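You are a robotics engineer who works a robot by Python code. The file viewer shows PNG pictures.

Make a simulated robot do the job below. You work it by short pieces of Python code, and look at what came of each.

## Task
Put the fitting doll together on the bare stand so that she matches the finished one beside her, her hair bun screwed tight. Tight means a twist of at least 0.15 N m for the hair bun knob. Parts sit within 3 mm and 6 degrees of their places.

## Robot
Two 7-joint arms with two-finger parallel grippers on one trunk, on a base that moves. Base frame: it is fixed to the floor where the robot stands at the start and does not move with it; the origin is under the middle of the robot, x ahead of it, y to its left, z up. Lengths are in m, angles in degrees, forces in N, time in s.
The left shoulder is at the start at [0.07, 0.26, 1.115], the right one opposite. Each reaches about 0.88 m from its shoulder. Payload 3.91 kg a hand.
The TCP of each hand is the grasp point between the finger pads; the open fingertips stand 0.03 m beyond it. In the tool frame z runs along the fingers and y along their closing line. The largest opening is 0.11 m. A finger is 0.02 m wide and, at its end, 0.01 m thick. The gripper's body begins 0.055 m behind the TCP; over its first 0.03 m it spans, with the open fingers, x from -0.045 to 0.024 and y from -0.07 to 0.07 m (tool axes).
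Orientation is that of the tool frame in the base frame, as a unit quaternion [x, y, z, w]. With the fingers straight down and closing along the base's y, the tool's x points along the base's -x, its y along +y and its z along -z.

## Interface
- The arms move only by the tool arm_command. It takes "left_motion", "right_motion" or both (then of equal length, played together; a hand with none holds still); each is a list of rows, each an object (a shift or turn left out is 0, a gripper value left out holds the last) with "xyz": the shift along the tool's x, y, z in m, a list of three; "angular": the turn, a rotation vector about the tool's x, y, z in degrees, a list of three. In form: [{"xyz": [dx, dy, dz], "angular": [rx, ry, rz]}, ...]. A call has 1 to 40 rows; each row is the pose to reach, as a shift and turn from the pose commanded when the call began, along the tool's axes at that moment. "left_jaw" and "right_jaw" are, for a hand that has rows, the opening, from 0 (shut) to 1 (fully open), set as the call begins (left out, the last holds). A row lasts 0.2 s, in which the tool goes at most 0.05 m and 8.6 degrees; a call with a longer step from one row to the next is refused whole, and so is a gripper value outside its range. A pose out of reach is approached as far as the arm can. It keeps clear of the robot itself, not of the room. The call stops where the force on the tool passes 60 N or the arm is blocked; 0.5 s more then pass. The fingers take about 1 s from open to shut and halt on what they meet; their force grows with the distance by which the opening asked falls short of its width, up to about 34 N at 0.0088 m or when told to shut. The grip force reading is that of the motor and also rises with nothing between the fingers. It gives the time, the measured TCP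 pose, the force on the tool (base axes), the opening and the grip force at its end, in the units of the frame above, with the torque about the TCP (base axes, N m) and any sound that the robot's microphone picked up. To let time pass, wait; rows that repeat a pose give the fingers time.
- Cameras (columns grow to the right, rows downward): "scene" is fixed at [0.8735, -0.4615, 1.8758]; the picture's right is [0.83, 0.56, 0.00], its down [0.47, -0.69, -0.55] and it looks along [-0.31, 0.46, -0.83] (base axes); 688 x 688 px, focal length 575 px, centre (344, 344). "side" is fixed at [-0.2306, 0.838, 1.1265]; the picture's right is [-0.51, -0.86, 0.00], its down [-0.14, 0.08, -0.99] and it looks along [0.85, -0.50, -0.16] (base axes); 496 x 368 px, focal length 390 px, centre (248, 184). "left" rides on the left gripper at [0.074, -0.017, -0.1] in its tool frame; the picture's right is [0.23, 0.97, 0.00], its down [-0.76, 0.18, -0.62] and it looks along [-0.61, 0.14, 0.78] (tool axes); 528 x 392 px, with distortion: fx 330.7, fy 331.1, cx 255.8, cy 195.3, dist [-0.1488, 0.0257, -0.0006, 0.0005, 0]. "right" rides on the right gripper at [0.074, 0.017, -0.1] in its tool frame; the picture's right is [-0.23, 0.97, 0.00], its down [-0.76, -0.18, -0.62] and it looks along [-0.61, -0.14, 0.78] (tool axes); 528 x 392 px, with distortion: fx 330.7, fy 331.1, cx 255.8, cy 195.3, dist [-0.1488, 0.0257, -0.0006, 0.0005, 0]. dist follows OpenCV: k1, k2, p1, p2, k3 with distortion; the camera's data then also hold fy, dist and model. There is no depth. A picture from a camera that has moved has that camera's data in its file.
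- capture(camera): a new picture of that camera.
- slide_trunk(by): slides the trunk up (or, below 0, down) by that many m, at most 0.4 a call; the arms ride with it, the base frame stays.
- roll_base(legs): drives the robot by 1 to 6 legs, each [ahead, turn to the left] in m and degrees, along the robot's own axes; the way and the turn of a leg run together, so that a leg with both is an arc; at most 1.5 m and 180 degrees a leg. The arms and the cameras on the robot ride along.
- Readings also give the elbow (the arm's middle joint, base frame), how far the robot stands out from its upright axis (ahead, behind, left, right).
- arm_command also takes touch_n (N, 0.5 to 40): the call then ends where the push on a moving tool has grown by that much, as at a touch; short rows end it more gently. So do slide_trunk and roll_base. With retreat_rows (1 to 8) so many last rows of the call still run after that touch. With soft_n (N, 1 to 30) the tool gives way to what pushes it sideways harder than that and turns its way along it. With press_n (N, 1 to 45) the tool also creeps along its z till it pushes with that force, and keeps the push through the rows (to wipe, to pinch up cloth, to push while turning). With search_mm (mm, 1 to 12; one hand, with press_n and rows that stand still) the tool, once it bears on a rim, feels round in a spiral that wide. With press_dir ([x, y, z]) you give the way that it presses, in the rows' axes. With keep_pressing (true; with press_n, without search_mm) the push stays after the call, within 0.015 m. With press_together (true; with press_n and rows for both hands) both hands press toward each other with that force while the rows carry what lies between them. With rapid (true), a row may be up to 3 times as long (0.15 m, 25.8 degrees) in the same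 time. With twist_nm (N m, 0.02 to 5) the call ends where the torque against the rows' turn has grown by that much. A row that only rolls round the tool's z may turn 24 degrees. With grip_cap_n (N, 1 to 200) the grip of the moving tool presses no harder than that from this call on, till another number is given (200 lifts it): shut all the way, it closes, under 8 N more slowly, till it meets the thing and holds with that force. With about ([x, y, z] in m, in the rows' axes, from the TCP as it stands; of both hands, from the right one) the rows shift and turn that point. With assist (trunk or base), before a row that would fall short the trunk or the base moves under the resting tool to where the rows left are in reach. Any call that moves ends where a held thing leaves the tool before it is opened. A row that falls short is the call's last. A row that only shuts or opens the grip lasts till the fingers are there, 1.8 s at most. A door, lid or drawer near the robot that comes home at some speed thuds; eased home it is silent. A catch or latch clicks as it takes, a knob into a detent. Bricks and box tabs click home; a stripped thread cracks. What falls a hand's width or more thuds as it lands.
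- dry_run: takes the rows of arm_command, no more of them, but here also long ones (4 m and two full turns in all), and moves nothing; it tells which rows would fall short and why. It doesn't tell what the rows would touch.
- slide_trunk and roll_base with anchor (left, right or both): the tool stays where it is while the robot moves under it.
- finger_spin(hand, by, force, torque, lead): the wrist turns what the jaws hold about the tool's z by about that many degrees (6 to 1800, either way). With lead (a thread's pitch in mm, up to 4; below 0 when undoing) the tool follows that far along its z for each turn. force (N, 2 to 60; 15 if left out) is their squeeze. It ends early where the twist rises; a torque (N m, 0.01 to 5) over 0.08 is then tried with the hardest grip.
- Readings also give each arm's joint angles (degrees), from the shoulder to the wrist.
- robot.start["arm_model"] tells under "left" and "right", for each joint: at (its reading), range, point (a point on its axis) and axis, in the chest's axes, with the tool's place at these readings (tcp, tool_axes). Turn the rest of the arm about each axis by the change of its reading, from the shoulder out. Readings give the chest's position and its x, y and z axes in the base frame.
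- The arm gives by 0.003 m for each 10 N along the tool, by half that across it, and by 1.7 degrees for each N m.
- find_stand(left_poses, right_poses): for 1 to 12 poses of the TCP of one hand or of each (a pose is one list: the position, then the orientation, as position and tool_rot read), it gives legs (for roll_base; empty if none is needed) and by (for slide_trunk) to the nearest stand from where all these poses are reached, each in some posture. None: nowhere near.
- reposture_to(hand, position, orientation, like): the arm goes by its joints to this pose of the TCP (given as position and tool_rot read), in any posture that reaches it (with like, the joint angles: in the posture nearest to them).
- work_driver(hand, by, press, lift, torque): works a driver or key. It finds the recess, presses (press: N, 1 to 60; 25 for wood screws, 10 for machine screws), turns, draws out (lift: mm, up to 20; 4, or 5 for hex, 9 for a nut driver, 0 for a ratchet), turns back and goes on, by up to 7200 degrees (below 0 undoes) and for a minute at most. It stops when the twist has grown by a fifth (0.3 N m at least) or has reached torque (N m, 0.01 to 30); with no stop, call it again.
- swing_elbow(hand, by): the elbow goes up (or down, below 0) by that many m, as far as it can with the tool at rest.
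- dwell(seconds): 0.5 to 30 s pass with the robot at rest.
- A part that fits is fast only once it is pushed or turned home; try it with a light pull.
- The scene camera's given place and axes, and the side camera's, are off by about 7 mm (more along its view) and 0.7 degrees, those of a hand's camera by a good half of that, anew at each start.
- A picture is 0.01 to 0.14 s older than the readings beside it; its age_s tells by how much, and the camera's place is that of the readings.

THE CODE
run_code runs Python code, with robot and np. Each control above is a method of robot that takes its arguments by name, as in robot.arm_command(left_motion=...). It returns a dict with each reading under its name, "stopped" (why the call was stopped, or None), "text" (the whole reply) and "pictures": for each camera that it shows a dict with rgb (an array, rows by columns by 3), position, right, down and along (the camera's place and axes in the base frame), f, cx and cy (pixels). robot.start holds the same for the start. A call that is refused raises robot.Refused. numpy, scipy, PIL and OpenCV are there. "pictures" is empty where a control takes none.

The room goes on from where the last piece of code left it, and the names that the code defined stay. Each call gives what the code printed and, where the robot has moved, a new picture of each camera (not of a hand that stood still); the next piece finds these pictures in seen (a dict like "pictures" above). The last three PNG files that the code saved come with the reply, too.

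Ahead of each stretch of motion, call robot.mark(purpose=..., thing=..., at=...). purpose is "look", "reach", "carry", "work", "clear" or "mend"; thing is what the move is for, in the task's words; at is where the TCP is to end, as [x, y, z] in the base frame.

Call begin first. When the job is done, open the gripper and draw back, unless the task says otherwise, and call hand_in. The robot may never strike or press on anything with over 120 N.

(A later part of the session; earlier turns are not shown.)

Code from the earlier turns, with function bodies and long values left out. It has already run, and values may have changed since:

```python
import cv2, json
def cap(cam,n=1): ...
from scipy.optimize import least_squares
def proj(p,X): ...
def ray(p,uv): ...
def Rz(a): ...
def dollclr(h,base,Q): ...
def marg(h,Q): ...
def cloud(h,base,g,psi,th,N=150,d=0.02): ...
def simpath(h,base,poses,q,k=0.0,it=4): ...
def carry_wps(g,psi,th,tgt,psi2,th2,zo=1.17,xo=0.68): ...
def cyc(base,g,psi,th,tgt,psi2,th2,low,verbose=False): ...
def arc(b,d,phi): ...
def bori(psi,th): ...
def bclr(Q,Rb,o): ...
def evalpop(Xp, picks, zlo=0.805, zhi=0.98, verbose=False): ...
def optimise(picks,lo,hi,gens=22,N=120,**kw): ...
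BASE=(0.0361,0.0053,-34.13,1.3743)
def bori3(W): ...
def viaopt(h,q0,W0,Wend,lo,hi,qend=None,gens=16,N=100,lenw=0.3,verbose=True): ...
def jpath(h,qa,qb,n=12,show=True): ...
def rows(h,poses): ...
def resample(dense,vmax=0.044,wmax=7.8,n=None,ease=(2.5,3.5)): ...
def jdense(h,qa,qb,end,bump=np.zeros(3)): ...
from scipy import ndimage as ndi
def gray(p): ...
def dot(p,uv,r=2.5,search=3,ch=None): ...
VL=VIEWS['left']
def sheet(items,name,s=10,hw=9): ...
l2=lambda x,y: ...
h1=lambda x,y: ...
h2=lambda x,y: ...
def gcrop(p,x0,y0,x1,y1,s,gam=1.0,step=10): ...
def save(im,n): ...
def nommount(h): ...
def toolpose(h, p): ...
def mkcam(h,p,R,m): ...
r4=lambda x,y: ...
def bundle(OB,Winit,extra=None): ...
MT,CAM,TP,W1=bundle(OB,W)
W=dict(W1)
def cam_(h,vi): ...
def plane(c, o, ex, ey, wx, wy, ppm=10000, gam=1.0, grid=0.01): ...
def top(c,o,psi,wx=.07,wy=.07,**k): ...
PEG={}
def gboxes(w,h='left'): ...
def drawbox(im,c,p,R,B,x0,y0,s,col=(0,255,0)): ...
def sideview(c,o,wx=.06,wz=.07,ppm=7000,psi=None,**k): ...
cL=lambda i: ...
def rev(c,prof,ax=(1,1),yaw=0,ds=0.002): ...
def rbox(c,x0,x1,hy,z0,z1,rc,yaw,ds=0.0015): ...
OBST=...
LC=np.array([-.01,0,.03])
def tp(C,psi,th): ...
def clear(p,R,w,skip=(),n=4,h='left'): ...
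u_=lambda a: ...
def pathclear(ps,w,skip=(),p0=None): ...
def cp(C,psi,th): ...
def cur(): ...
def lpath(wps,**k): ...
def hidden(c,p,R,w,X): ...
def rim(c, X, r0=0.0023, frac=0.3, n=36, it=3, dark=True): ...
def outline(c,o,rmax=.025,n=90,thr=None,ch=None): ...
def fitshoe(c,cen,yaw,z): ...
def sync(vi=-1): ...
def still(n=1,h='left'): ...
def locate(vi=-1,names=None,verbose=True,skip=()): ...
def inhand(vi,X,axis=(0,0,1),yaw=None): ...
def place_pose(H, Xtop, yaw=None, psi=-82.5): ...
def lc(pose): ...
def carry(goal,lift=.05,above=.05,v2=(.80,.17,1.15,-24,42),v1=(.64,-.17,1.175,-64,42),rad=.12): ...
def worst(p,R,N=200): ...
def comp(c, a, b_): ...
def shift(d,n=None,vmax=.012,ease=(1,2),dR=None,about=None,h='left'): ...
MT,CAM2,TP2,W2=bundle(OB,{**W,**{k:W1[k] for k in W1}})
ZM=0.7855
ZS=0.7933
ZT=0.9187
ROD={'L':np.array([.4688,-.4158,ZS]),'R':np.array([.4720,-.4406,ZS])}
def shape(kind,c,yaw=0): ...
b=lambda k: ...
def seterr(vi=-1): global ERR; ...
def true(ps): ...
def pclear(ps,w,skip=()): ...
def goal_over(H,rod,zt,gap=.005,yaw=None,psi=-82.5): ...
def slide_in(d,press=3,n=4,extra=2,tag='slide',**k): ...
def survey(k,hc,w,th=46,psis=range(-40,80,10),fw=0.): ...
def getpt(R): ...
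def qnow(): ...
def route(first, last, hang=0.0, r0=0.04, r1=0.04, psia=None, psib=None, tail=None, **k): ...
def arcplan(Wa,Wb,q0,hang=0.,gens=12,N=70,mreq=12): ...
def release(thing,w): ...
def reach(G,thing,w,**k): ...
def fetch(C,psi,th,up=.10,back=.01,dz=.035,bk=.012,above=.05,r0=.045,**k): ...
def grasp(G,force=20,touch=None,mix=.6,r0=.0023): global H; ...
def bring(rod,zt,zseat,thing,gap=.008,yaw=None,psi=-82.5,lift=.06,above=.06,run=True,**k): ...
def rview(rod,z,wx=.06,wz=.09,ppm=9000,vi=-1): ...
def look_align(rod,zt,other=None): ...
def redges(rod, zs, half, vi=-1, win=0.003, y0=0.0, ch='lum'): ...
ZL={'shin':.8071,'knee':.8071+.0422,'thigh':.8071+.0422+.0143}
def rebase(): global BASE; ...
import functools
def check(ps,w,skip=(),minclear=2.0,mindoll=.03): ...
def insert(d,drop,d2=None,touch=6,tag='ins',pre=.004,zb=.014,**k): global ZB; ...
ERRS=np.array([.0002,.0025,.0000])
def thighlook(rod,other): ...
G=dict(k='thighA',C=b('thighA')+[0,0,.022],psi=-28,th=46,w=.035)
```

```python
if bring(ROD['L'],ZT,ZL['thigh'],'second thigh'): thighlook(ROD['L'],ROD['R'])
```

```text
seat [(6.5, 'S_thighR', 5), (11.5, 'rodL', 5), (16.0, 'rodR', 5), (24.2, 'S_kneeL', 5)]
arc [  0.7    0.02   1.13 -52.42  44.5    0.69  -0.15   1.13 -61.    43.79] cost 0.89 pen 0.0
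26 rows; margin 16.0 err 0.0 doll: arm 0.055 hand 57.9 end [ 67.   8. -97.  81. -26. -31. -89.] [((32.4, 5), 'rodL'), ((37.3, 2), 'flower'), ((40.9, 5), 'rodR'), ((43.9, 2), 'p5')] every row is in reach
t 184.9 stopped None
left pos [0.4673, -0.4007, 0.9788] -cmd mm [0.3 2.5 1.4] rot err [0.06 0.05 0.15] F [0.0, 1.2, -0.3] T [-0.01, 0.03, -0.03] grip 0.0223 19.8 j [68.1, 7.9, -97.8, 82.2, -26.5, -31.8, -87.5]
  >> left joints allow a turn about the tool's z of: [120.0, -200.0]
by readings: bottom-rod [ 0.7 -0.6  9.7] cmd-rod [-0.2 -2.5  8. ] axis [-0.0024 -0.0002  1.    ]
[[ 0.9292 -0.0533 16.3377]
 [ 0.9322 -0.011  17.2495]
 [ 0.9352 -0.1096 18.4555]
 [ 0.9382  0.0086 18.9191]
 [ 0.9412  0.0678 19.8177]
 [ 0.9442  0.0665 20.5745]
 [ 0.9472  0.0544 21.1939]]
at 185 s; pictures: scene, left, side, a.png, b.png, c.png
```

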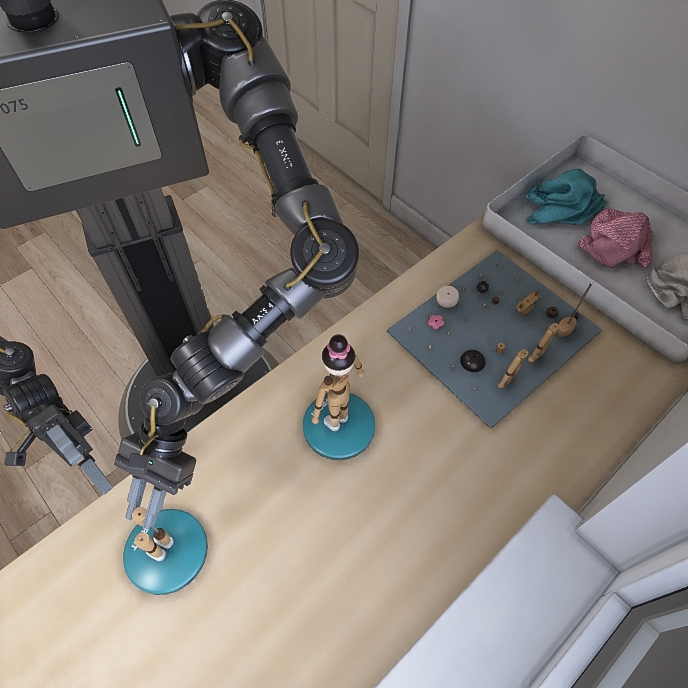

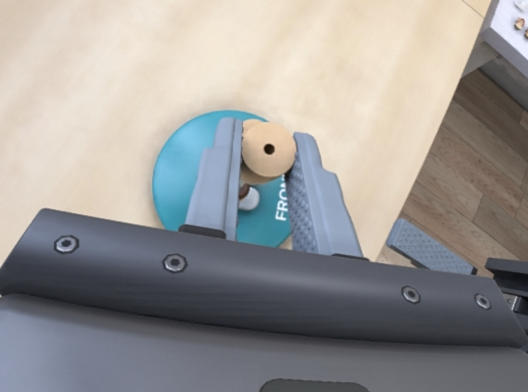

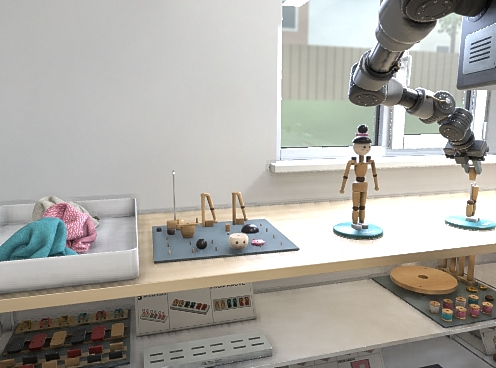

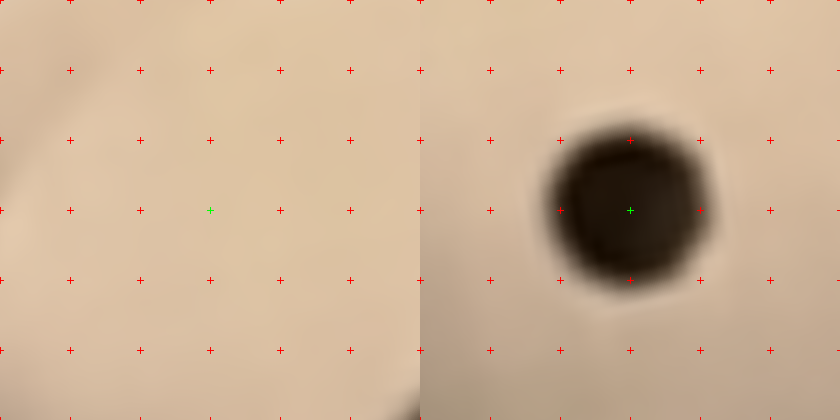

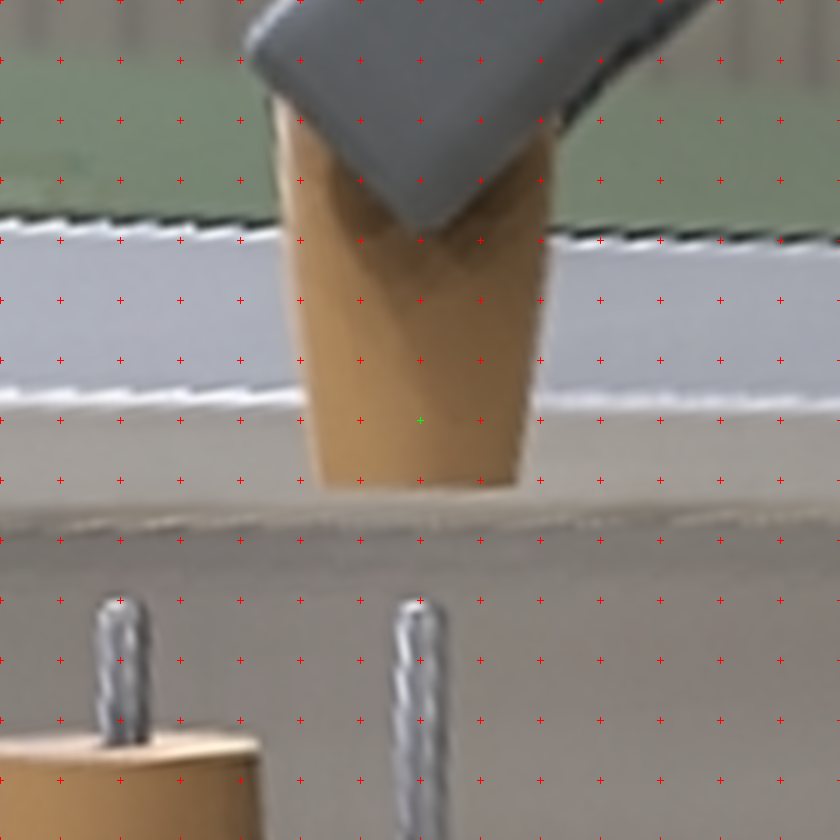

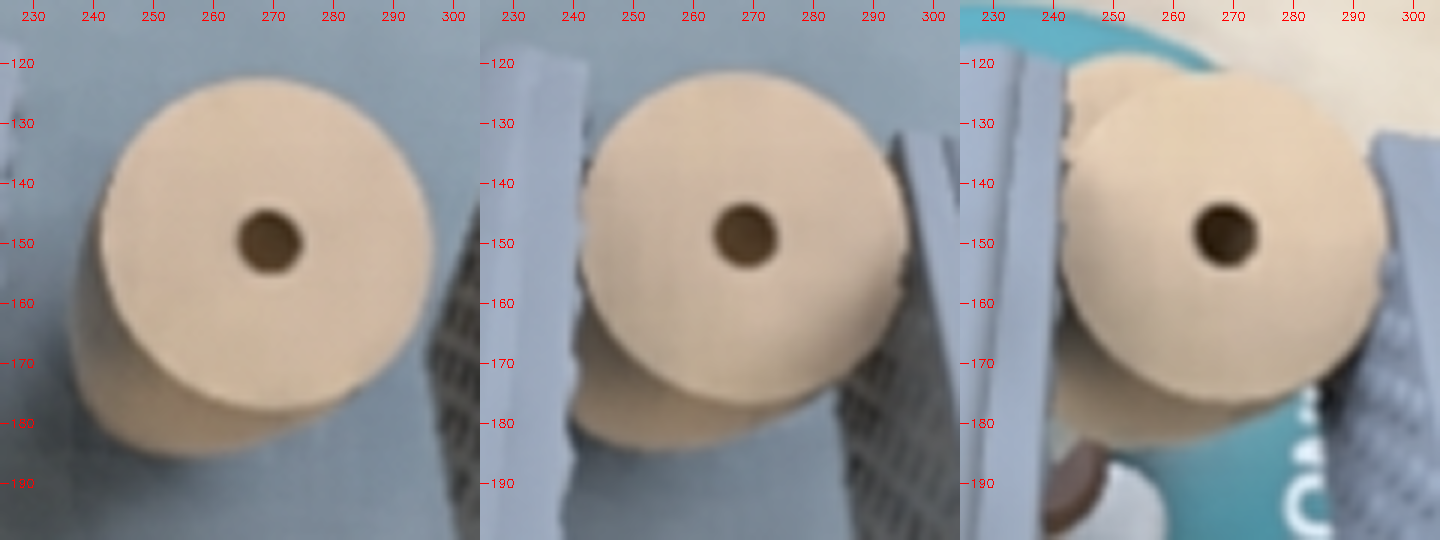

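```python
def standrim(vi,R0=.0745,z=ZS-.002,fixr=None):
    v=VL[vi]; p,R=toolpose('left',v); c=mkcam('left',p,R,MT['left']); im=v['rgbf']; o=np.array([*(.5*(ROD['L']+ROD['R']))[:2],z]); P=[]
    for a in np.arange(0,360,3.):
        d=u_(a); rr=R0+np.linspace(-.005,.005,81); X=o+rr[:,None]*d
        if hidden(c,p,R,v['grip'],X[0]) or hidden(c,p,R,v['grip'],X[-1]): continue
        uv=proj(c,X)
        if uv.min()<2 or uv[:,0].max()>525 or uv[:,1].max()>389: continue
        I=np.array([ndi.map_coordinates(im[...,j],[uv[:,1],uv[:,0]],order=3) for j in range(3)])
        if not (I[2,:10].mean()-I[0,:10].mean()>40 and I[0,-10:].mean()-I[2,-10:].mean()>8 and I[0,-10:].mean()>170): continue
        g=ndi.gaussian_filter1d(I[0],2.5,order=1); j=g.argmax(); sel=(np.abs(np.arange(81)-j)<12)&(g>.5*g[j]); P.append(o[:2]+d[:2]*(rr[sel]*g[sel]).sum()/g[sel].sum())
    P=np.array(P); s=least_squares(lambda a:np.r_[(np.linalg.norm(P-a[:2],axis=1)-a[2])/2e-4,(a[2]-(fixr or R0))/(1e-4 if fixr else .01)],[o[0],o[1],R0],loss='cauchy',x_scale=.001)
    return ((s.x[:2]-o[:2])*1000).round(2),round(s.x[2]*1000,2),len(P),(np.median(np.abs(s.fun))*.2).round(2)
ov=[i for i,v in enumerate(VL) if v['tag'].startswith('over')]
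print('tip offsets seen: overR (.55,-.7) shinR (.46,-.8) shinL (.2,-1.55) kneeR (.52,-1.24) kneeL (1.2,-1.5) thighR (.57,-.48)')
for i in ov: print(i,VL[i]['tag'],standrim(i),standrim(i,fixr=.0748))
```

```text
tip offsets seen: overR (.55,-.7) shinR (.46,-.8) shinL (.2,-1.55) kneeR (.52,-1.24) kneeL (1.2,-1.5) thighR (.57,-.48)
9 overL (array([-0.45,  1.02]), np.float64(74.36), 71, np.float64(0.06)) (array([-0.45,  1.03]), np.float64(74.36), 71, np.float64(0.06))
17 overR (array([ 0.53, -0.42]), np.float64(74.58), 30, np.float64(0.04)) (array([ 0.37, -0.27]), np.float64(74.76), 30, np.float64(0.04))
25 over (array([ 0.4, -0.7]), np.float64(74.71), 27, np.float64(0.04)) (array([ 0.31, -0.66]), np.float64(74.8), 27, np.float64(0.04))
31 over (array([-0.03, -0.83]), np.float64(74.71), 44, np.float64(0.05)) (array([-0.09, -0.79]), np.float64(74.77), 44, np.float64(0.06))
37 over (array([ 0.9 , -1.17]), np.float64(74.31), 28, np.float64(0.05)) (array([ 0.44, -0.95]), np.float64(74.78), 28, np.float64(0.07))
43 over (array([ 1.46, -0.46]), np.float64(74.69), 50, np.float64(0.07)) (array([ 1.4, -0.4]), np.float64(74.75), 50, np.float64(0.07))
49 over (array([0.37, 0.02]), np.float64(74.88), 24, np.float64(0.06)) (array([ 0.45, -0.02]), np.float64(74.8), 24, np.float64(0.06))
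55 over (array([ 1.32, -0.35]), np.float64(74.45), 33, np.float64(0.08)) (array([ 1.01, -0.25]), np.float64(74.75), 33, np.float64(0.08))
at 185 s; pictures: none, as the robot has not moved
```

```python
r=insert([.0003,.0001],ZT+.0093-ZL['thigh']+.002,d2=[.0002,.0002],pre=.004); save(rview(ROD['L'],ZB+.025,.07,.07,12000),'b.png')
```

```text
t 188.5 stopped None
left pos [0.4677, -0.4007, 0.913] -cmd mm [0.5 2.3 2. ] rot err [-0.22  0.02  0.34] F [-0.6, -0.1, 4.3] T [-0.05, 0.01, 0.02] grip 0.0223 19.8 j [62.3, 5.5, -102.1, 72.7, -16.7, -27.5, -94.5]
  >> left joints allow a turn about the tool's z of: [110.0, -180.0]
top [ 0.4695 -0.4158  0.9068] bottom z 0.8622 axis [-0.0026  0.0014  1.    ]
at 189 s; pictures: scene, left, side, b.png
```

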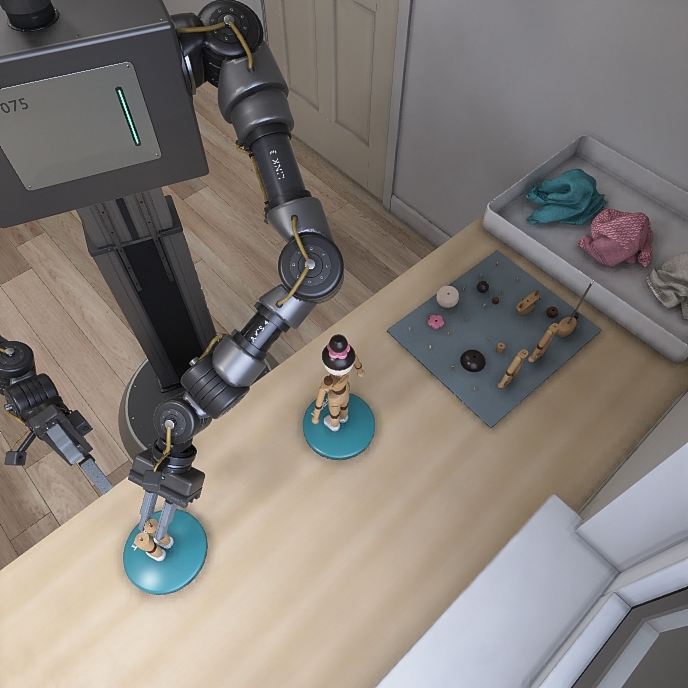

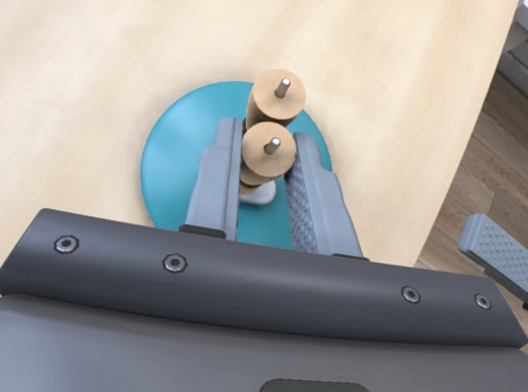

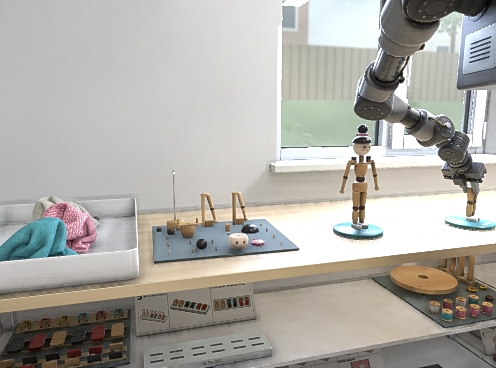

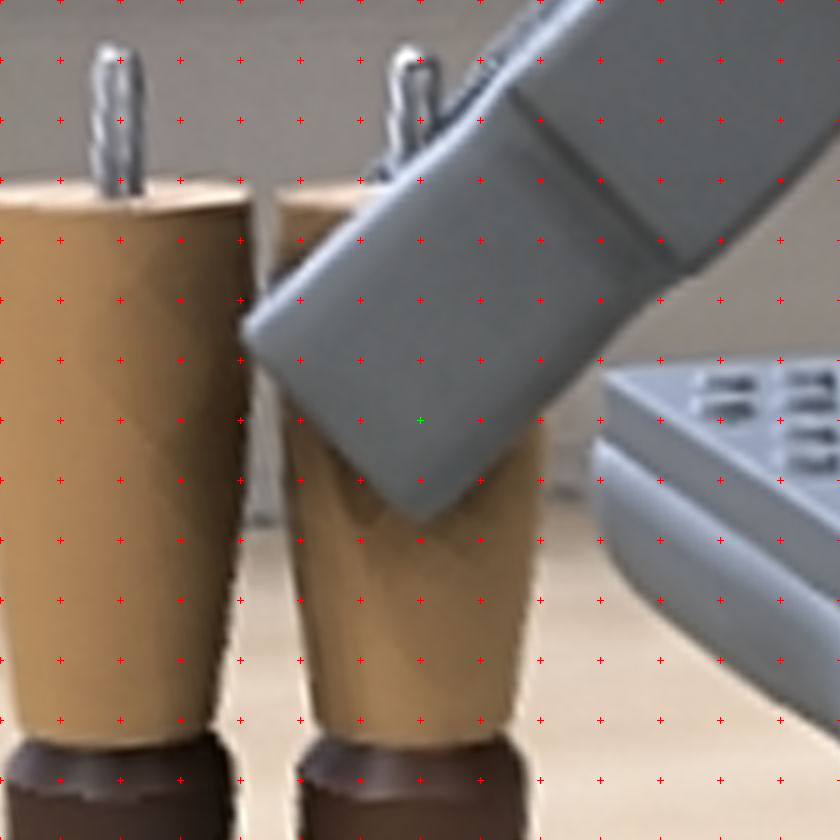

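```python
OBST['S_thighL']=shape('thigh',[*ROD['L'][:2],ZL['thigh']])
release('second thigh',.035); ERR=ERRS.copy()
def best_margin(C,psi,th,base):
    Q=cloud('left',base,tp(C,psi,th)[0],psi,th,40,d=0); return int(marg('left',Q).max()) if len(Q) else None
B1=rebase(); B2=B1[:3]+(1.27,); B3=arc(B1,.06,-10)+(1.28,)
for nm,hc,w in (('body',.012,.05),('rodlow',.036,.016),('rodmid',.055,.016),('rodhi',.075,.016)):
    for psi in (30,40,50,60,74):
        C=b('pelvis')+[0,0,hc]; print(nm,psi,clear(*tp(C,psi,48),w,skip=('pelvis',),n=2),[best_margin(C,psi,48,B) for B in (B1,B2,B3)])
for psi in range(-30,80,15):
    C=b('waist')+[0,0,.003]; print('waist',psi,clear(*tp(C,psi,42),.034,skip=('waist','pelvis'),n=2),[best_margin(C,psi,42,B) for B in (B1,B2,B3)])
for th in (25,35,46):
    C=b('chest')+[0,0,.015]; print('chest',th,clear(*tp(C,73.6,th),.04,skip=('waist','pelvis'),n=3),[best_margin(C,73.6,th,B) for B in (B1,B2,B3)])
```

```text
t 189.7 stopped None
left pos [0.4682, -0.401, 0.9129] -cmd mm [1.  2.  1.9] rot err [-0.04  0.    0.26] F [0.0, -0.3, 0.2] T [0.01, 0.0, 0.03] grip 0.0352 0.1 j [62.3, 5.6, -102.0, 72.8, -16.9, -27.5, -94.5]
  >> left joints allow a turn about the tool's z of: [110.0, -180.0]
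body 30 [(2.0, 'arm2', 0), (4.5, 'post2', 0)] [13, 54, 63]
body 40 [(-9.6, 'arm2', 0), (-7.1, 'post2', 0)] [None, 51, 62]
body 50 [(-19.1, 'post2', 0), (-14.6, 'arm2', 0)] [None, 45, 54]
body 60 [(-17.8, 'post2', 0), (-10.8, 'arm2', 9)] [None, 35, 53]
body 74 [(-15.4, 'arm2', 9), (-15.1, 'post2', 0)] [None, None, 44]
rodlow 30 [(2.0, 'arm2', 0), (4.5, 'post2', 0)] [32, 58, 60]
rodlow 40 [(-9.6, 'arm2', 0), (-7.1, 'post2', 0)] [26, 56, 53]
rodlow 50 [(-19.2, 'arm2', 0), (-14.5, 'post2', 0)] [None, 50, 52]
rodlow 60 [(-16.4, 'arm2', 0), (-10.5, 'post2', 0)] [None, 42, 52]
rodlow 74 [(-13.7, 'arm2', 0), (-10.4, 'post2', 1)] [None, 16, 45]
rodmid 30 [(2.7, 'arm2', 0), (7.1, 'post2', 0)] [39, 61, 57]
rodmid 40 [(-5.7, 'arm2', 0), (-1.3, 'post2', 0)] [35, 58, 59]
rodmid 50 [(-5.7, 'arm2', 0), (-0.3, 'post2', 0)] [25, 52, 50]
rodmid 60 [(-2.3, 'arm2', 0), (2.0, 'post2', 1)] [None, 46, 46]
rodmid 74 [(-10.2, 'arm2', 1), (-9.0, 'post2', 1)] [None, 27, 41]
rodhi 30 [(14.0, 'arm2', 0), (20.2, 'post2', 0)] [45, 61, 54]
rodhi 40 [(11.9, 'arm2', 0), (17.9, 'post2', 0)] [42, 57, 57]
rodhi 50 [(11.9, 'arm2', 0), (18.0, 'post2', 0)] [34, 51, 47]
rodhi 60 [(1.4, 'arm2', 1), (7.9, 'post2', 1)] [17, 45, 44]
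rodhi 74 [(1.0, 'arm2', 1), (6.9, 'post2', 1)] [None, 34, 44]
waist -30 [(-6.2, 'chest', 6), (16.2, 'tray', 0)] [None, 25, 26]
waist -15 [(-2.4, 'chest', 6), (21.9, 'capB', 2)] [None, 44, 41]
waist 0 [(-0.8, 'chest', 0), (26.1, 'p4', 3)] [17, 54, 53]
waist 15 [(4.4, 'chest', 0), (20.6, 'p4', 3)] [30, 59, 55]
waist 30 [(-5.7, 'chest', 1), (19.4, 'p4', 3)] [31, 58, 60]
waist 45 [(-7.0, 'chest', 1), (21.1, 'p4', 2)] [23, 56, 61]
waist 60 [(-2.2, 'chest', 3), (13.1, 'arm2', 0)] [None, 48, 50]
waist 75 [(0.1, 'chest', 0), (2.9, 'post2', 0)] [None, 33, 45]
chest 25 [(6.4, 'chest', 2), (36.2, 'capA', 2), (36.3, 'arm2', 0)] [36, 30, 35]
chest 35 [(6.4, 'chest', 5), (35.3, 'capA', 2), (36.3, 'arm2', 0)] [40, 39, 35]
chest 46 [(6.4, 'chest', 2), (33.6, 'capA', 3), (36.3, 'arm2', 0)] [39, 35, 34]
at 190 s; pictures: scene, left, side
```

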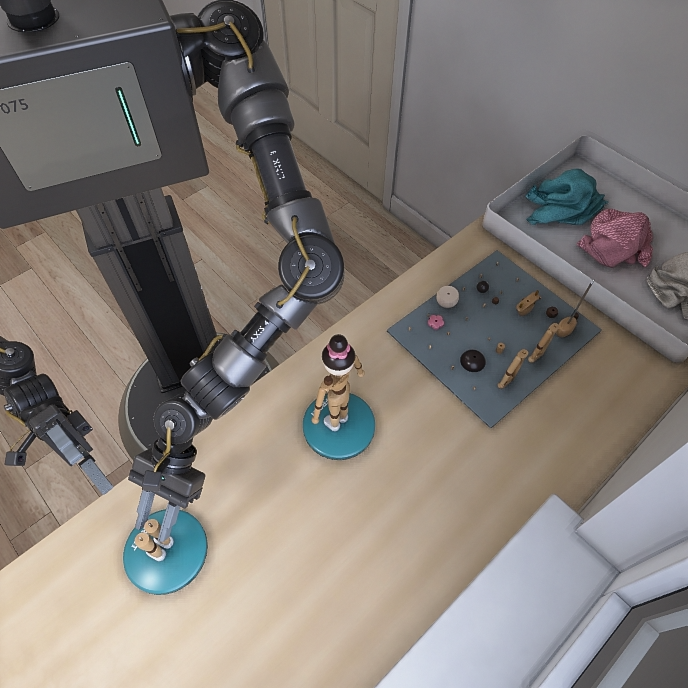

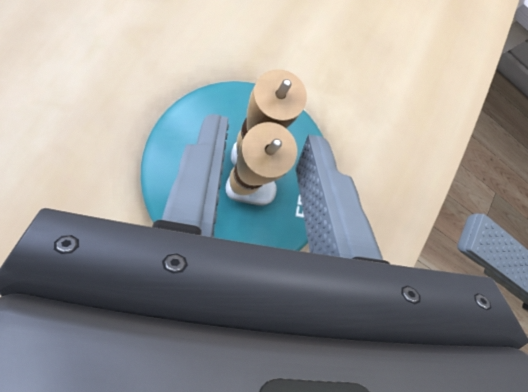

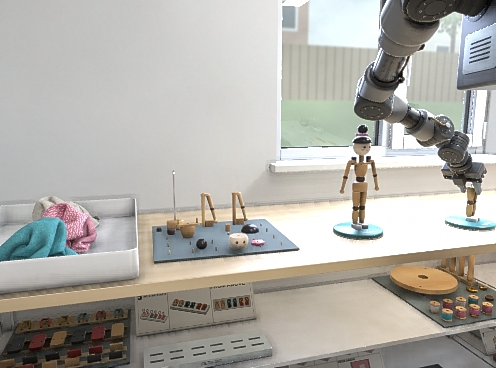

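```python
for hc in (.07,.08,.09):
    for psi in (40,48,56,62):
        C=b('pelvis')+[0,0,hc]+u_(psi)*.002; mid=.5*(ROD['L']+ROD['R']); pp=psi-156.5; Cs=np.array([mid[0],mid[1],.907+hc])
        Q=cloud('left',BASE,tp(Cs,pp,46)[0],pp,46,80,d=0); Q=Q[(np.degrees(Q[:,2])<-85)&(np.degrees(Q[:,2])>-120)]
        print(hc,psi,clear(*tp(C,psi,46),.016,skip=('pelvis',),n=2),best_margin(C,psi,46,BASE),'| stand',pp,(marg('left',Q).max().round(),dollclr('left',BASE,Q).min().round(3)) if len(Q) else None)
vs=[14,40,46,47]
for i in vs: print(i,cam_('left',i)['position'])
save(np.vstack([np.hstack([top(cL(i),W['pelvis']-[0,0,.002],74,.07,.07,ppm=8000) for i in vs[k:k+2]]) for k in (0,2)]),'a.png')
```

```text
0.07 40 [(9.4, 'arm2', 0), (15.4, 'post2', 0)] 38 | stand -116.5 (np.float64(29.0), np.float64(0.072))
0.07 48 [(9.5, 'arm2', 0), (15.9, 'post2', 0)] 32 | stand -108.5 (np.float64(30.0), np.float64(0.065))
0.07 56 [(6.1, 'arm2', 1), (10.0, 'post2', 1)] 21 | stand -100.5 (np.float64(31.0), np.float64(0.056))
0.07 62 [(-0.3, 'arm2', 1), (5.2, 'post2', 1)] None | stand -94.5 (np.float64(31.0), np.float64(0.057))
0.08 40 [(19.4, 'arm2', 0), (25.4, 'post2', 0)] 41 | stand -116.5 (np.float64(29.0), np.float64(0.073))
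0.08 48 [(19.4, 'arm2', 0), (25.7, 'post2', 0)] 36 | stand -108.5 (np.float64(31.0), np.float64(0.066))
0.08 56 [(11.2, 'arm2', 1), (17.4, 'post2', 1)] 27 | stand -100.5 (np.float64(32.0), np.float64(0.063))
0.08 62 [(9.1, 'arm2', 1), (15.1, 'post2', 1)] 8 | stand -94.5 (np.float64(28.0), np.float64(0.119))
0.09 40 [(29.4, 'arm2', 0), (35.4, 'post2', 0)] 44 | stand -116.5 (np.float64(29.0), np.float64(0.084))
0.09 48 [(27.0, 'arm2', 1), (32.8, 'post2', 1)] 39 | stand -108.5 (np.float64(31.0), np.float64(0.086))
0.09 56 [(20.2, 'arm2', 1), (26.5, 'post2', 1)] 32 | stand -100.5 (np.float64(32.0), np.float64(0.067))
0.09 62 [(19.1, 'arm2', 1), (25.1, 'post2', 1)] 21 | stand -94.5 (np.float64(32.0), np.float64(0.067))
14 [0.7118 0.4161 0.9808]
40 [0.788  0.3732 0.9896]
46 [0.6915 0.5209 0.9948]
47 [0.7039 0.5242 0.959 ]
at 190 s; pictures: a.png
```

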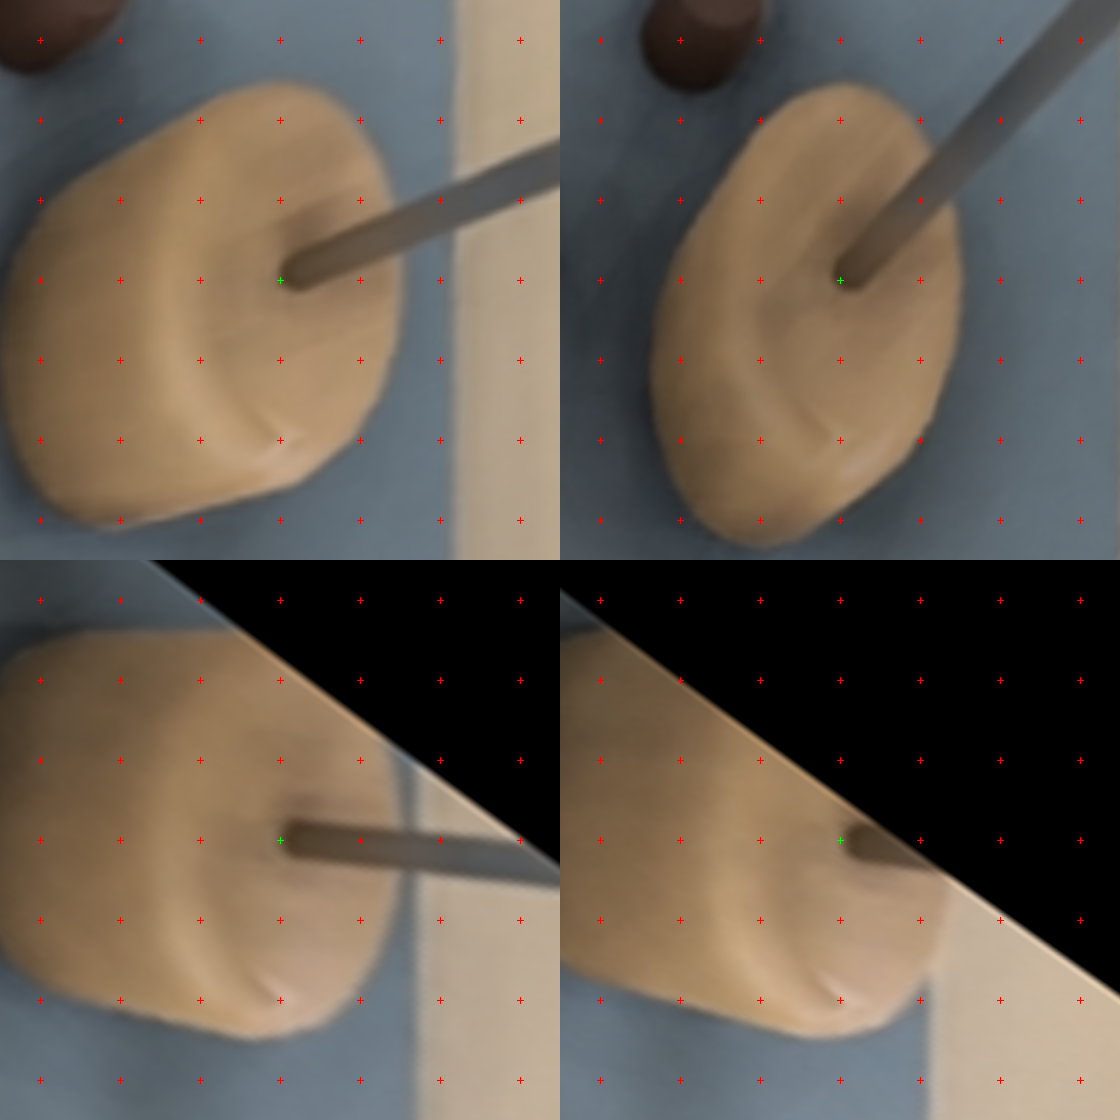

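```python
ERRM=np.array([.0005,.0026,-.0002])
G=dict(k='pelvis',C=b('pelvis')+[0,0,.08]+u_(46)*.002,psi=46,th=46,w=.016)
ok=reach(G,'pelvis',.0352,up=.08,dz=.03,bk=.035,above=.05)
c=cL(len(VL)-1); save(top(c,W['pelvis']-[0,0,.002],74,.08,.08,ppm=10000),'a.png')
```

```text
arc [  0.61  -0.2    1.22 -68.5   39.29   0.75   0.14   1.12 -14.3   52.  ] cost 1.14 pen 0.009
31 rows; margin 12.0 err 0.0 doll: arm 0.035 hand 78.3 end [ 61.  63. -99.  55. -41. -36. -17.] [((5.0, 5), 'S_thighL'), ((9.5, 5), 'S_thighR'), ((15.0, 5), 'rodL'), ((19.7, 5), 'rodR')] every row is in reach
t 196.3 stopped None
left pos [0.863, 0.4053, 0.9237] -cmd mm [ 0.8  4.  -0. ] rot err [-0.23 -0.1  -0.21] F [-0.4, -0.8, 0.4] T [0.01, 0.02, 0.01] grip 0.0352 0.0 j [60.2, 63.0, -98.8, 54.8, -40.1, -35.9, -17.6]
  >> left joints allow a turn about the tool's z of: [180.0, -360.0]
view 58 shift [0. 0. 0.] [0. 0. 0.] true-cmd [0.8 4.6 0.4] [-0.2  -0.14 -0.16] {}
at 196 s; pictures: scene, left, side, a.png
```

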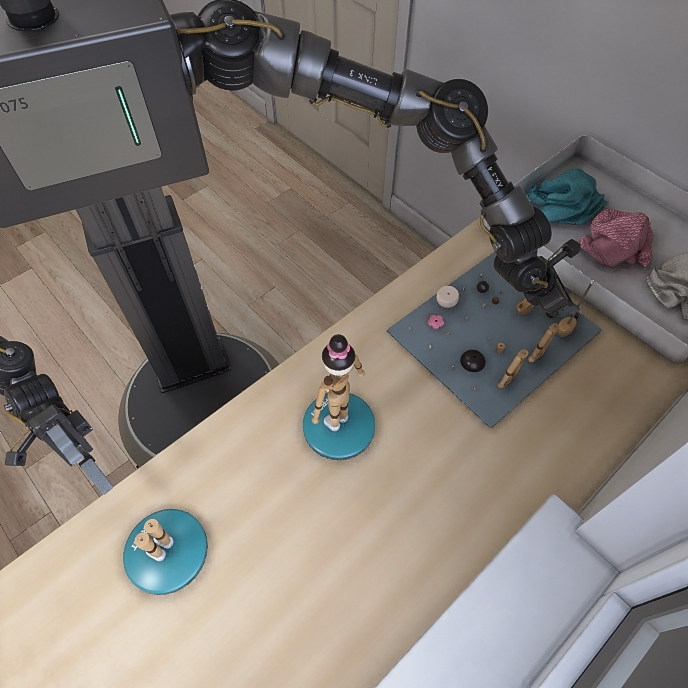

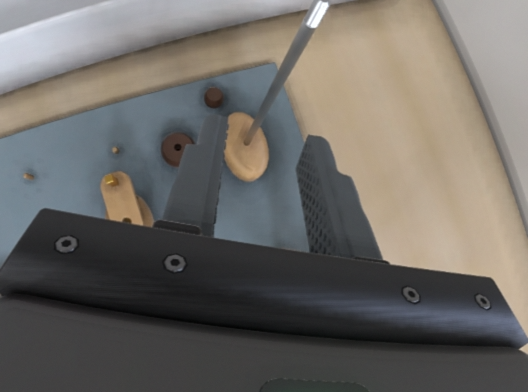

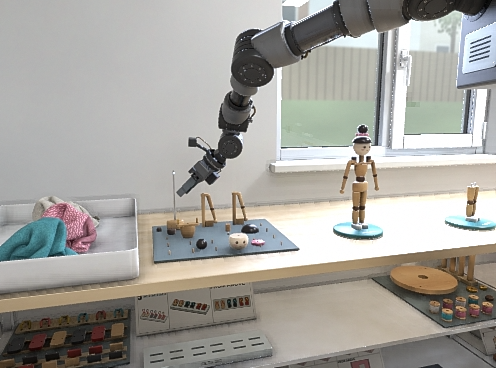

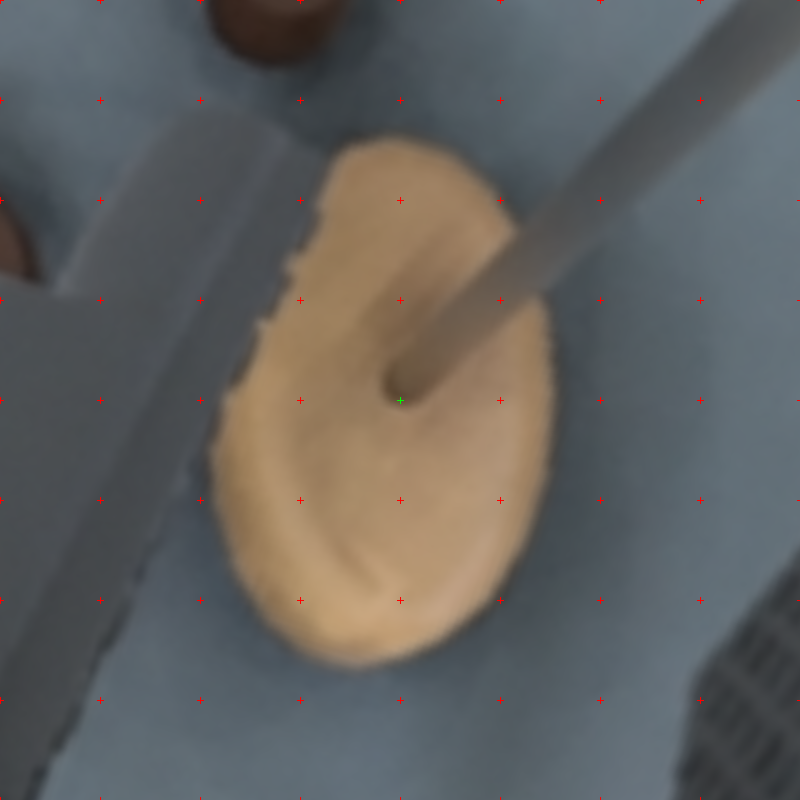

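```python
from scipy.spatial import ConvexHull
def sil_edges(c,pts3,tool=None,win=3.5,n=70,feat=None,excl=None,mincon=12):
    uv=proj(c,pts3); hv=uv[ConvexHull(uv).vertices]; hv=np.vstack([hv,hv[:1]]); s=np.r_[0,np.cumsum(np.linalg.norm(np.diff(hv,axis=0),axis=1))]
    si=np.linspace(0,s[-1],n,endpoint=False); P=np.c_[np.interp(si,s,hv[:,0]),np.interp(si,s,hv[:,1])]; T=np.roll(P,-1,0)-np.roll(P,1,0); N=np.c_[T[:,1],-T[:,0]]; N/=np.linalg.norm(N,axis=1)[:,None]
    if ((P-P.mean(0))*N).sum()<0: N=-N
    im=c['rgbf']; F=feat(im) if feat else im[...,0]-im[...,2]; t=np.linspace(-win,win,41); out=[]; dist=np.linalg.norm(pts3.mean(0)-c['position'])
    for p,nn in zip(P,N):
        q=p+t[:,None]*nn
        if q.min()<1 or q[:,0].max()>526 or q[:,1].max()>390: continue
        if tool is not None and any(hidden(c,*tool,c['position']+ray(c,x)*dist) for x in (q[0],q[-1])): continue
        if excl is not None and excl(p): continue
        I=ndi.map_coordinates(F,[q[:,1],q[:,0]],order=3); g=-ndi.gaussian_filter1d(I,2,order=1); j=g.argmax()
        if j<3 or j>37 or I[max(0,j-9)]-I[min(40,j+9)]<mincon: continue
        sel=(np.abs(np.arange(41)-j)<10)&(g>.5*g[j]); out.append((p+nn*(t[sel]*g[sel]).sum()/g[sel].sum(),nn))
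    return np.array([o[0] for o in out]).reshape(-1,2),np.array([o[1] for o in out]).reshape(-1,2)
def fit_sil(vis,model,x0,sig,free=.0007,it=3,show=None,excl=None,**k):
    x=np.r_[x0,np.zeros(2*len(vis))]; n=len(x0); cs_=[cL(i) for i in vis]; tools=[(*TP.get(('left',i),toolpose('left',VL[i])),VL[i]['grip']) for i in vis]
    off=lambda x,j:np.array([x[n+2*j],x[n+2*j+1],0])
    for _ in range(it):
        E=[sil_edges(c,model(x[:n])+off(x,j),t,excl=(None if excl is None else functools.partial(excl,c)),**k) for j,(c,t) in enumerate(zip(cs_,tools))]
        def f(x):
            M=model(x[:n]); r=[(x[:n]-x0)/sig,x[n:]/free]
            for j,(c,(P,N)) in enumerate(zip(cs_,E)):
                if len(P): r.append(((proj(c,M+off(x,j))@N.T).max(0)-(P*N).sum(1))/.3)
            return np.concatenate(r)
        s=least_squares(f,x,loss='cauchy',x_scale=np.r_[sig,np.full(2*len(vis),free)]); x=s.x
    sd_=np.sqrt(np.diag(np.linalg.inv(s.jac.T@s.jac))); print('fit',x[:n].round(4),'+-',sd_[:n].round(4),'offs',(x[n:]*1000).round(1),'n',[len(e[0]) for e in E],'med',np.median(np.abs(s.fun)).round(2))
    if show:
        ims=[]
        for j,(c,(P,N)) in enumerate(zip(cs_,E)):
            uv=proj(c,model(x[:n])+off(x,j)); m=uv.mean(0); hw=max(np.ptp(uv,axis=0))*.65; sc_=200/hw
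            im=cv2.warpAffine((255*(c['rgbf']/255)**.75).astype(np.uint8),np.array([[sc_,0,200-m[0]*sc_],[0,sc_,200-m[1]*sc_]]),(400,400),flags=cv2.INTER_CUBIC)
            cv2.polylines(im,[((uv[ConvexHull(uv).vertices]-m)*sc_+200).astype(np.int32)],True,(0,255,0),1,cv2.LINE_AA)
            for p in P: cv2.circle(im,tuple(((p-m)*sc_+200).astype(int)),2,(255,0,0),-1)
            ims.append(im)
        save(np.hstack(ims),show)
    return x[:n],x[n:].reshape(-1,2)
tt_=np.linspace(0,2*np.pi,72,endpoint=False)
def pelmodel(x):
    cx,cy,yaw,a,b_,fil,sb,zt=x; o=[]
    for z,k in ((ZM,sb),(ZM+.015,1),(zt-fil,1),(zt-fil*.3,1-.3*fil/a),(zt,1-fil/a)): o.append(np.c_[a*k*np.cos(tt_),b_*k*np.sin(tt_),np.full(72,z)])
    return np.vstack(o)@Rz(yaw).T+[cx,cy,0]
def nearrod(c,p):
    uv=proj(c,[[W['pelvis'][0],W['pelvis'][1],z] for z in np.linspace(.816,.87,30)]); return np.linalg.norm(uv-p,axis=1).min()<7
xp,offs=fit_sil([14,40,47,58],pelmodel,np.array([.8958,.4381,74,.025,.0155,.003,.98,.8164]),np.array([.002,.002,5,.002,.002,.001,.03,.0005]),show='a.png',excl=nearrod)
```

```text
fit [ 0.8983  0.439  74.5627  0.0263  0.0159  0.0047  0.9736  0.8126] +- [0.0007 0.0006 0.2049 0.0001 0.0001 0.0005 0.0032 0.0003] offs [ 1.5 -0.3 -0.1  0.2  1.8 -2.7 -1.   0.8] n [65, 65, 44, 41] med 0.39
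at 196 s; pictures: a.png
```

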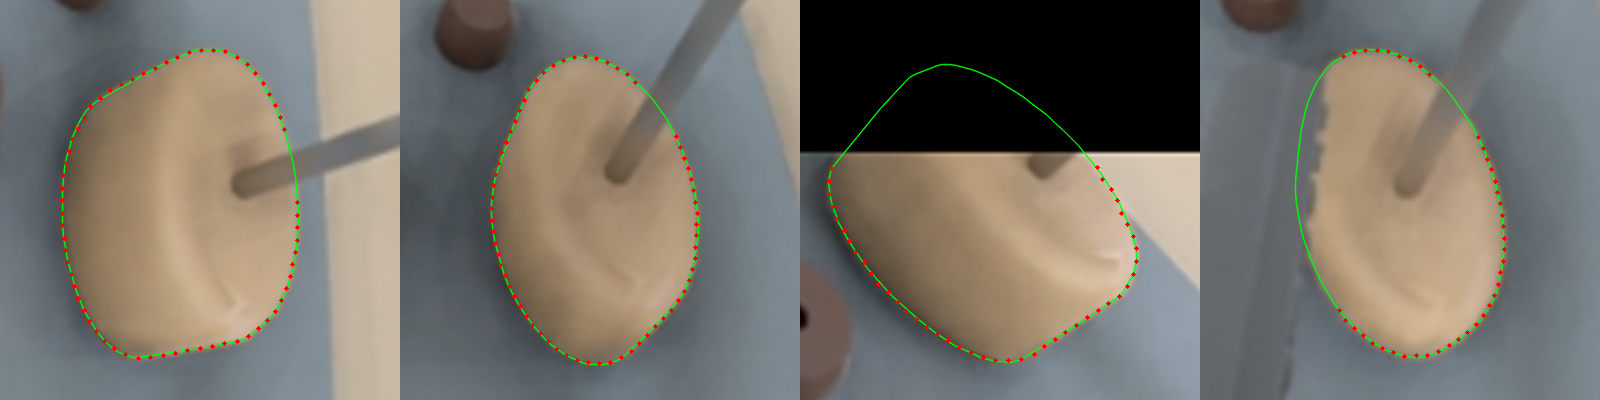

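```python
import inspect
print(LC, G, ERR, ERRM, ERRS)
save(VL[-1]['rgb'],'a.png')
```

```text
[-0.01  0.    0.03] {'k': 'pelvis', 'C': array([0.8972, 0.4396, 0.8655]), 'psi': 46, 'th': 46, 'w': 0.016} [0.0008 0.0046 0.0004] [ 0.0005  0.0026 -0.0002] [0.0002 0.0025 0.    ]
at 196 s; pictures: a.png
```

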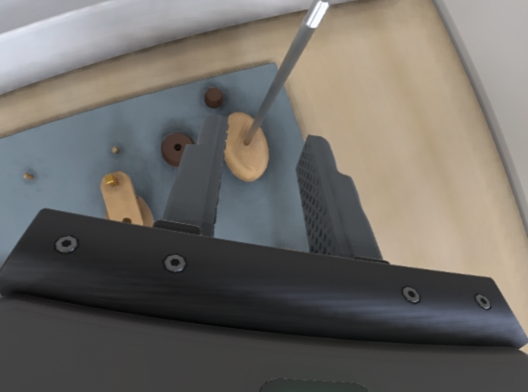

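```python
ps_=cap('scene',3); sd_=cap('side',3); rr_=cap('right',3)
save(cv2.resize(ps_['rgb'],None,fx=1.6,fy=1.6,interpolation=cv2.INTER_CUBIC),'a.png')
save(cv2.resize(sd_['rgb'],None,fx=2.2,fy=2.2,interpolation=cv2.INTER_CUBIC),'b.png')
save(cv2.resize(rr_['rgb'],None,fx=2,fy=2,interpolation=cv2.INTER_CUBIC),'c.png')
print(W, PEG)
```

```text
{'bun': array([0.6866, 0.441 , 0.7975]), 'capA': array([0.7286, 0.4262, 0.7923]), 'chest': array([0.7966, 0.4356, 0.8277]), 'dbun': array([ 0.596 , -0.0434,  1.0967]), 'dcapR': array([ 0.5922, -0.0701,  1.0105]), 'dhandL': array([0.6042, 0.0221, 0.9131]), 'dhandR': array([ 0.5874, -0.1085,  0.9125]), 'flower': array([0.6407, 0.2939, 0.7934]), 'hair': array([0.7591, 0.2477, 0.8058]), 'head': array([0.6337, 0.3583, 0.8227]), 'kneeA': array([0.8287, 0.3902, 0.8   ]), 'kneeB': array([0.8496, 0.149 , 0.7999]), 'matA': array([0.5568, 0.216 , 0.7836]), 'matB': array([0.662 , 0.5785, 0.7837]), 'matC': array([0.8627, 0.1253, 0.7839]), 'matD': array([0.9687, 0.4883, 0.7837]), 'neck': array([0.7958, 0.3051, 0.8079]), 'rodLb': array([ 0.4688, -0.4158,  0.7933]), 'rodLt': array([ 0.4688, -0.4158,  0.9185]), 'rodRb': array([ 0.472 , -0.4405,  0.7934]), 'rodRt': array([ 0.472 , -0.4407,  0.9185]), 'rodtip': array([0.8976, 0.4369, 0.9692]), 'shinA': array([0.6627, 0.2249, 0.8278]), 'shinB': array([0.6839, 0.5313, 0.8273]), 'shoeA': array([0.7097, 0.379 , 0.8   ]), 'shoeB': array([0.7411, 0.4613, 0.7999]), 'thighA': array([0.6004, 0.2431, 0.8301]), 'thighB': array([0.7462, 0.5128, 0.8301]), 'waist': array([0.8541, 0.4657, 0.8018]), 'arm1': array([0.8479, 0.2537, 0.8944]), 'arm2': array([0.876 , 0.35  , 0.8951]), 'hand1': array([0.837 , 0.2163, 0.8021]), 'hand2': array([0.8647, 0.3123, 0.8026]), 'sh1': array([0.8433, 0.2374, 0.8896]), 'pelvis': array([0.8958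, 0.4381, 0.8164]), 'capB': array([0.9033, 0.4885, 0.7909]), 'capAc': array([0.7285, 0.4262, 0.7901]), 'pinA': array([0.7859, 0.4083, 0.8437]), 'pinB': array([0.8058, 0.4623, 0.8393]), 'capBt': array([0.8954, 0.4853, 0.8032])} {'pA_heel': array([0.7123, 0.3976, 0.7961]), 'pA_toe': array([0.6966, 0.3399, 0.7941]), 'pB': array([0.7291, 0.4556, 0.7944]), 'p1': array([0.6503, 0.4156, 0.794 ]), 'p2': array([0.6792, 0.2824, 0.7899]), 'p3': array([0.7633, 0.3206, 0.7899]), 'p4': array([0.8109, 0.4927, 0.7949]), 'p5': array([0.6168, 0.3004, 0.7951]), 'p6': array([0.6651, 0.4723, 0.7985]), 'p7': array([0.7296, 0.2049, 0.7946]), 'p8': array([0.792 , 0.1875, 0.7936])}
at 196 s; pictures: a.png, b.png, c.png
```

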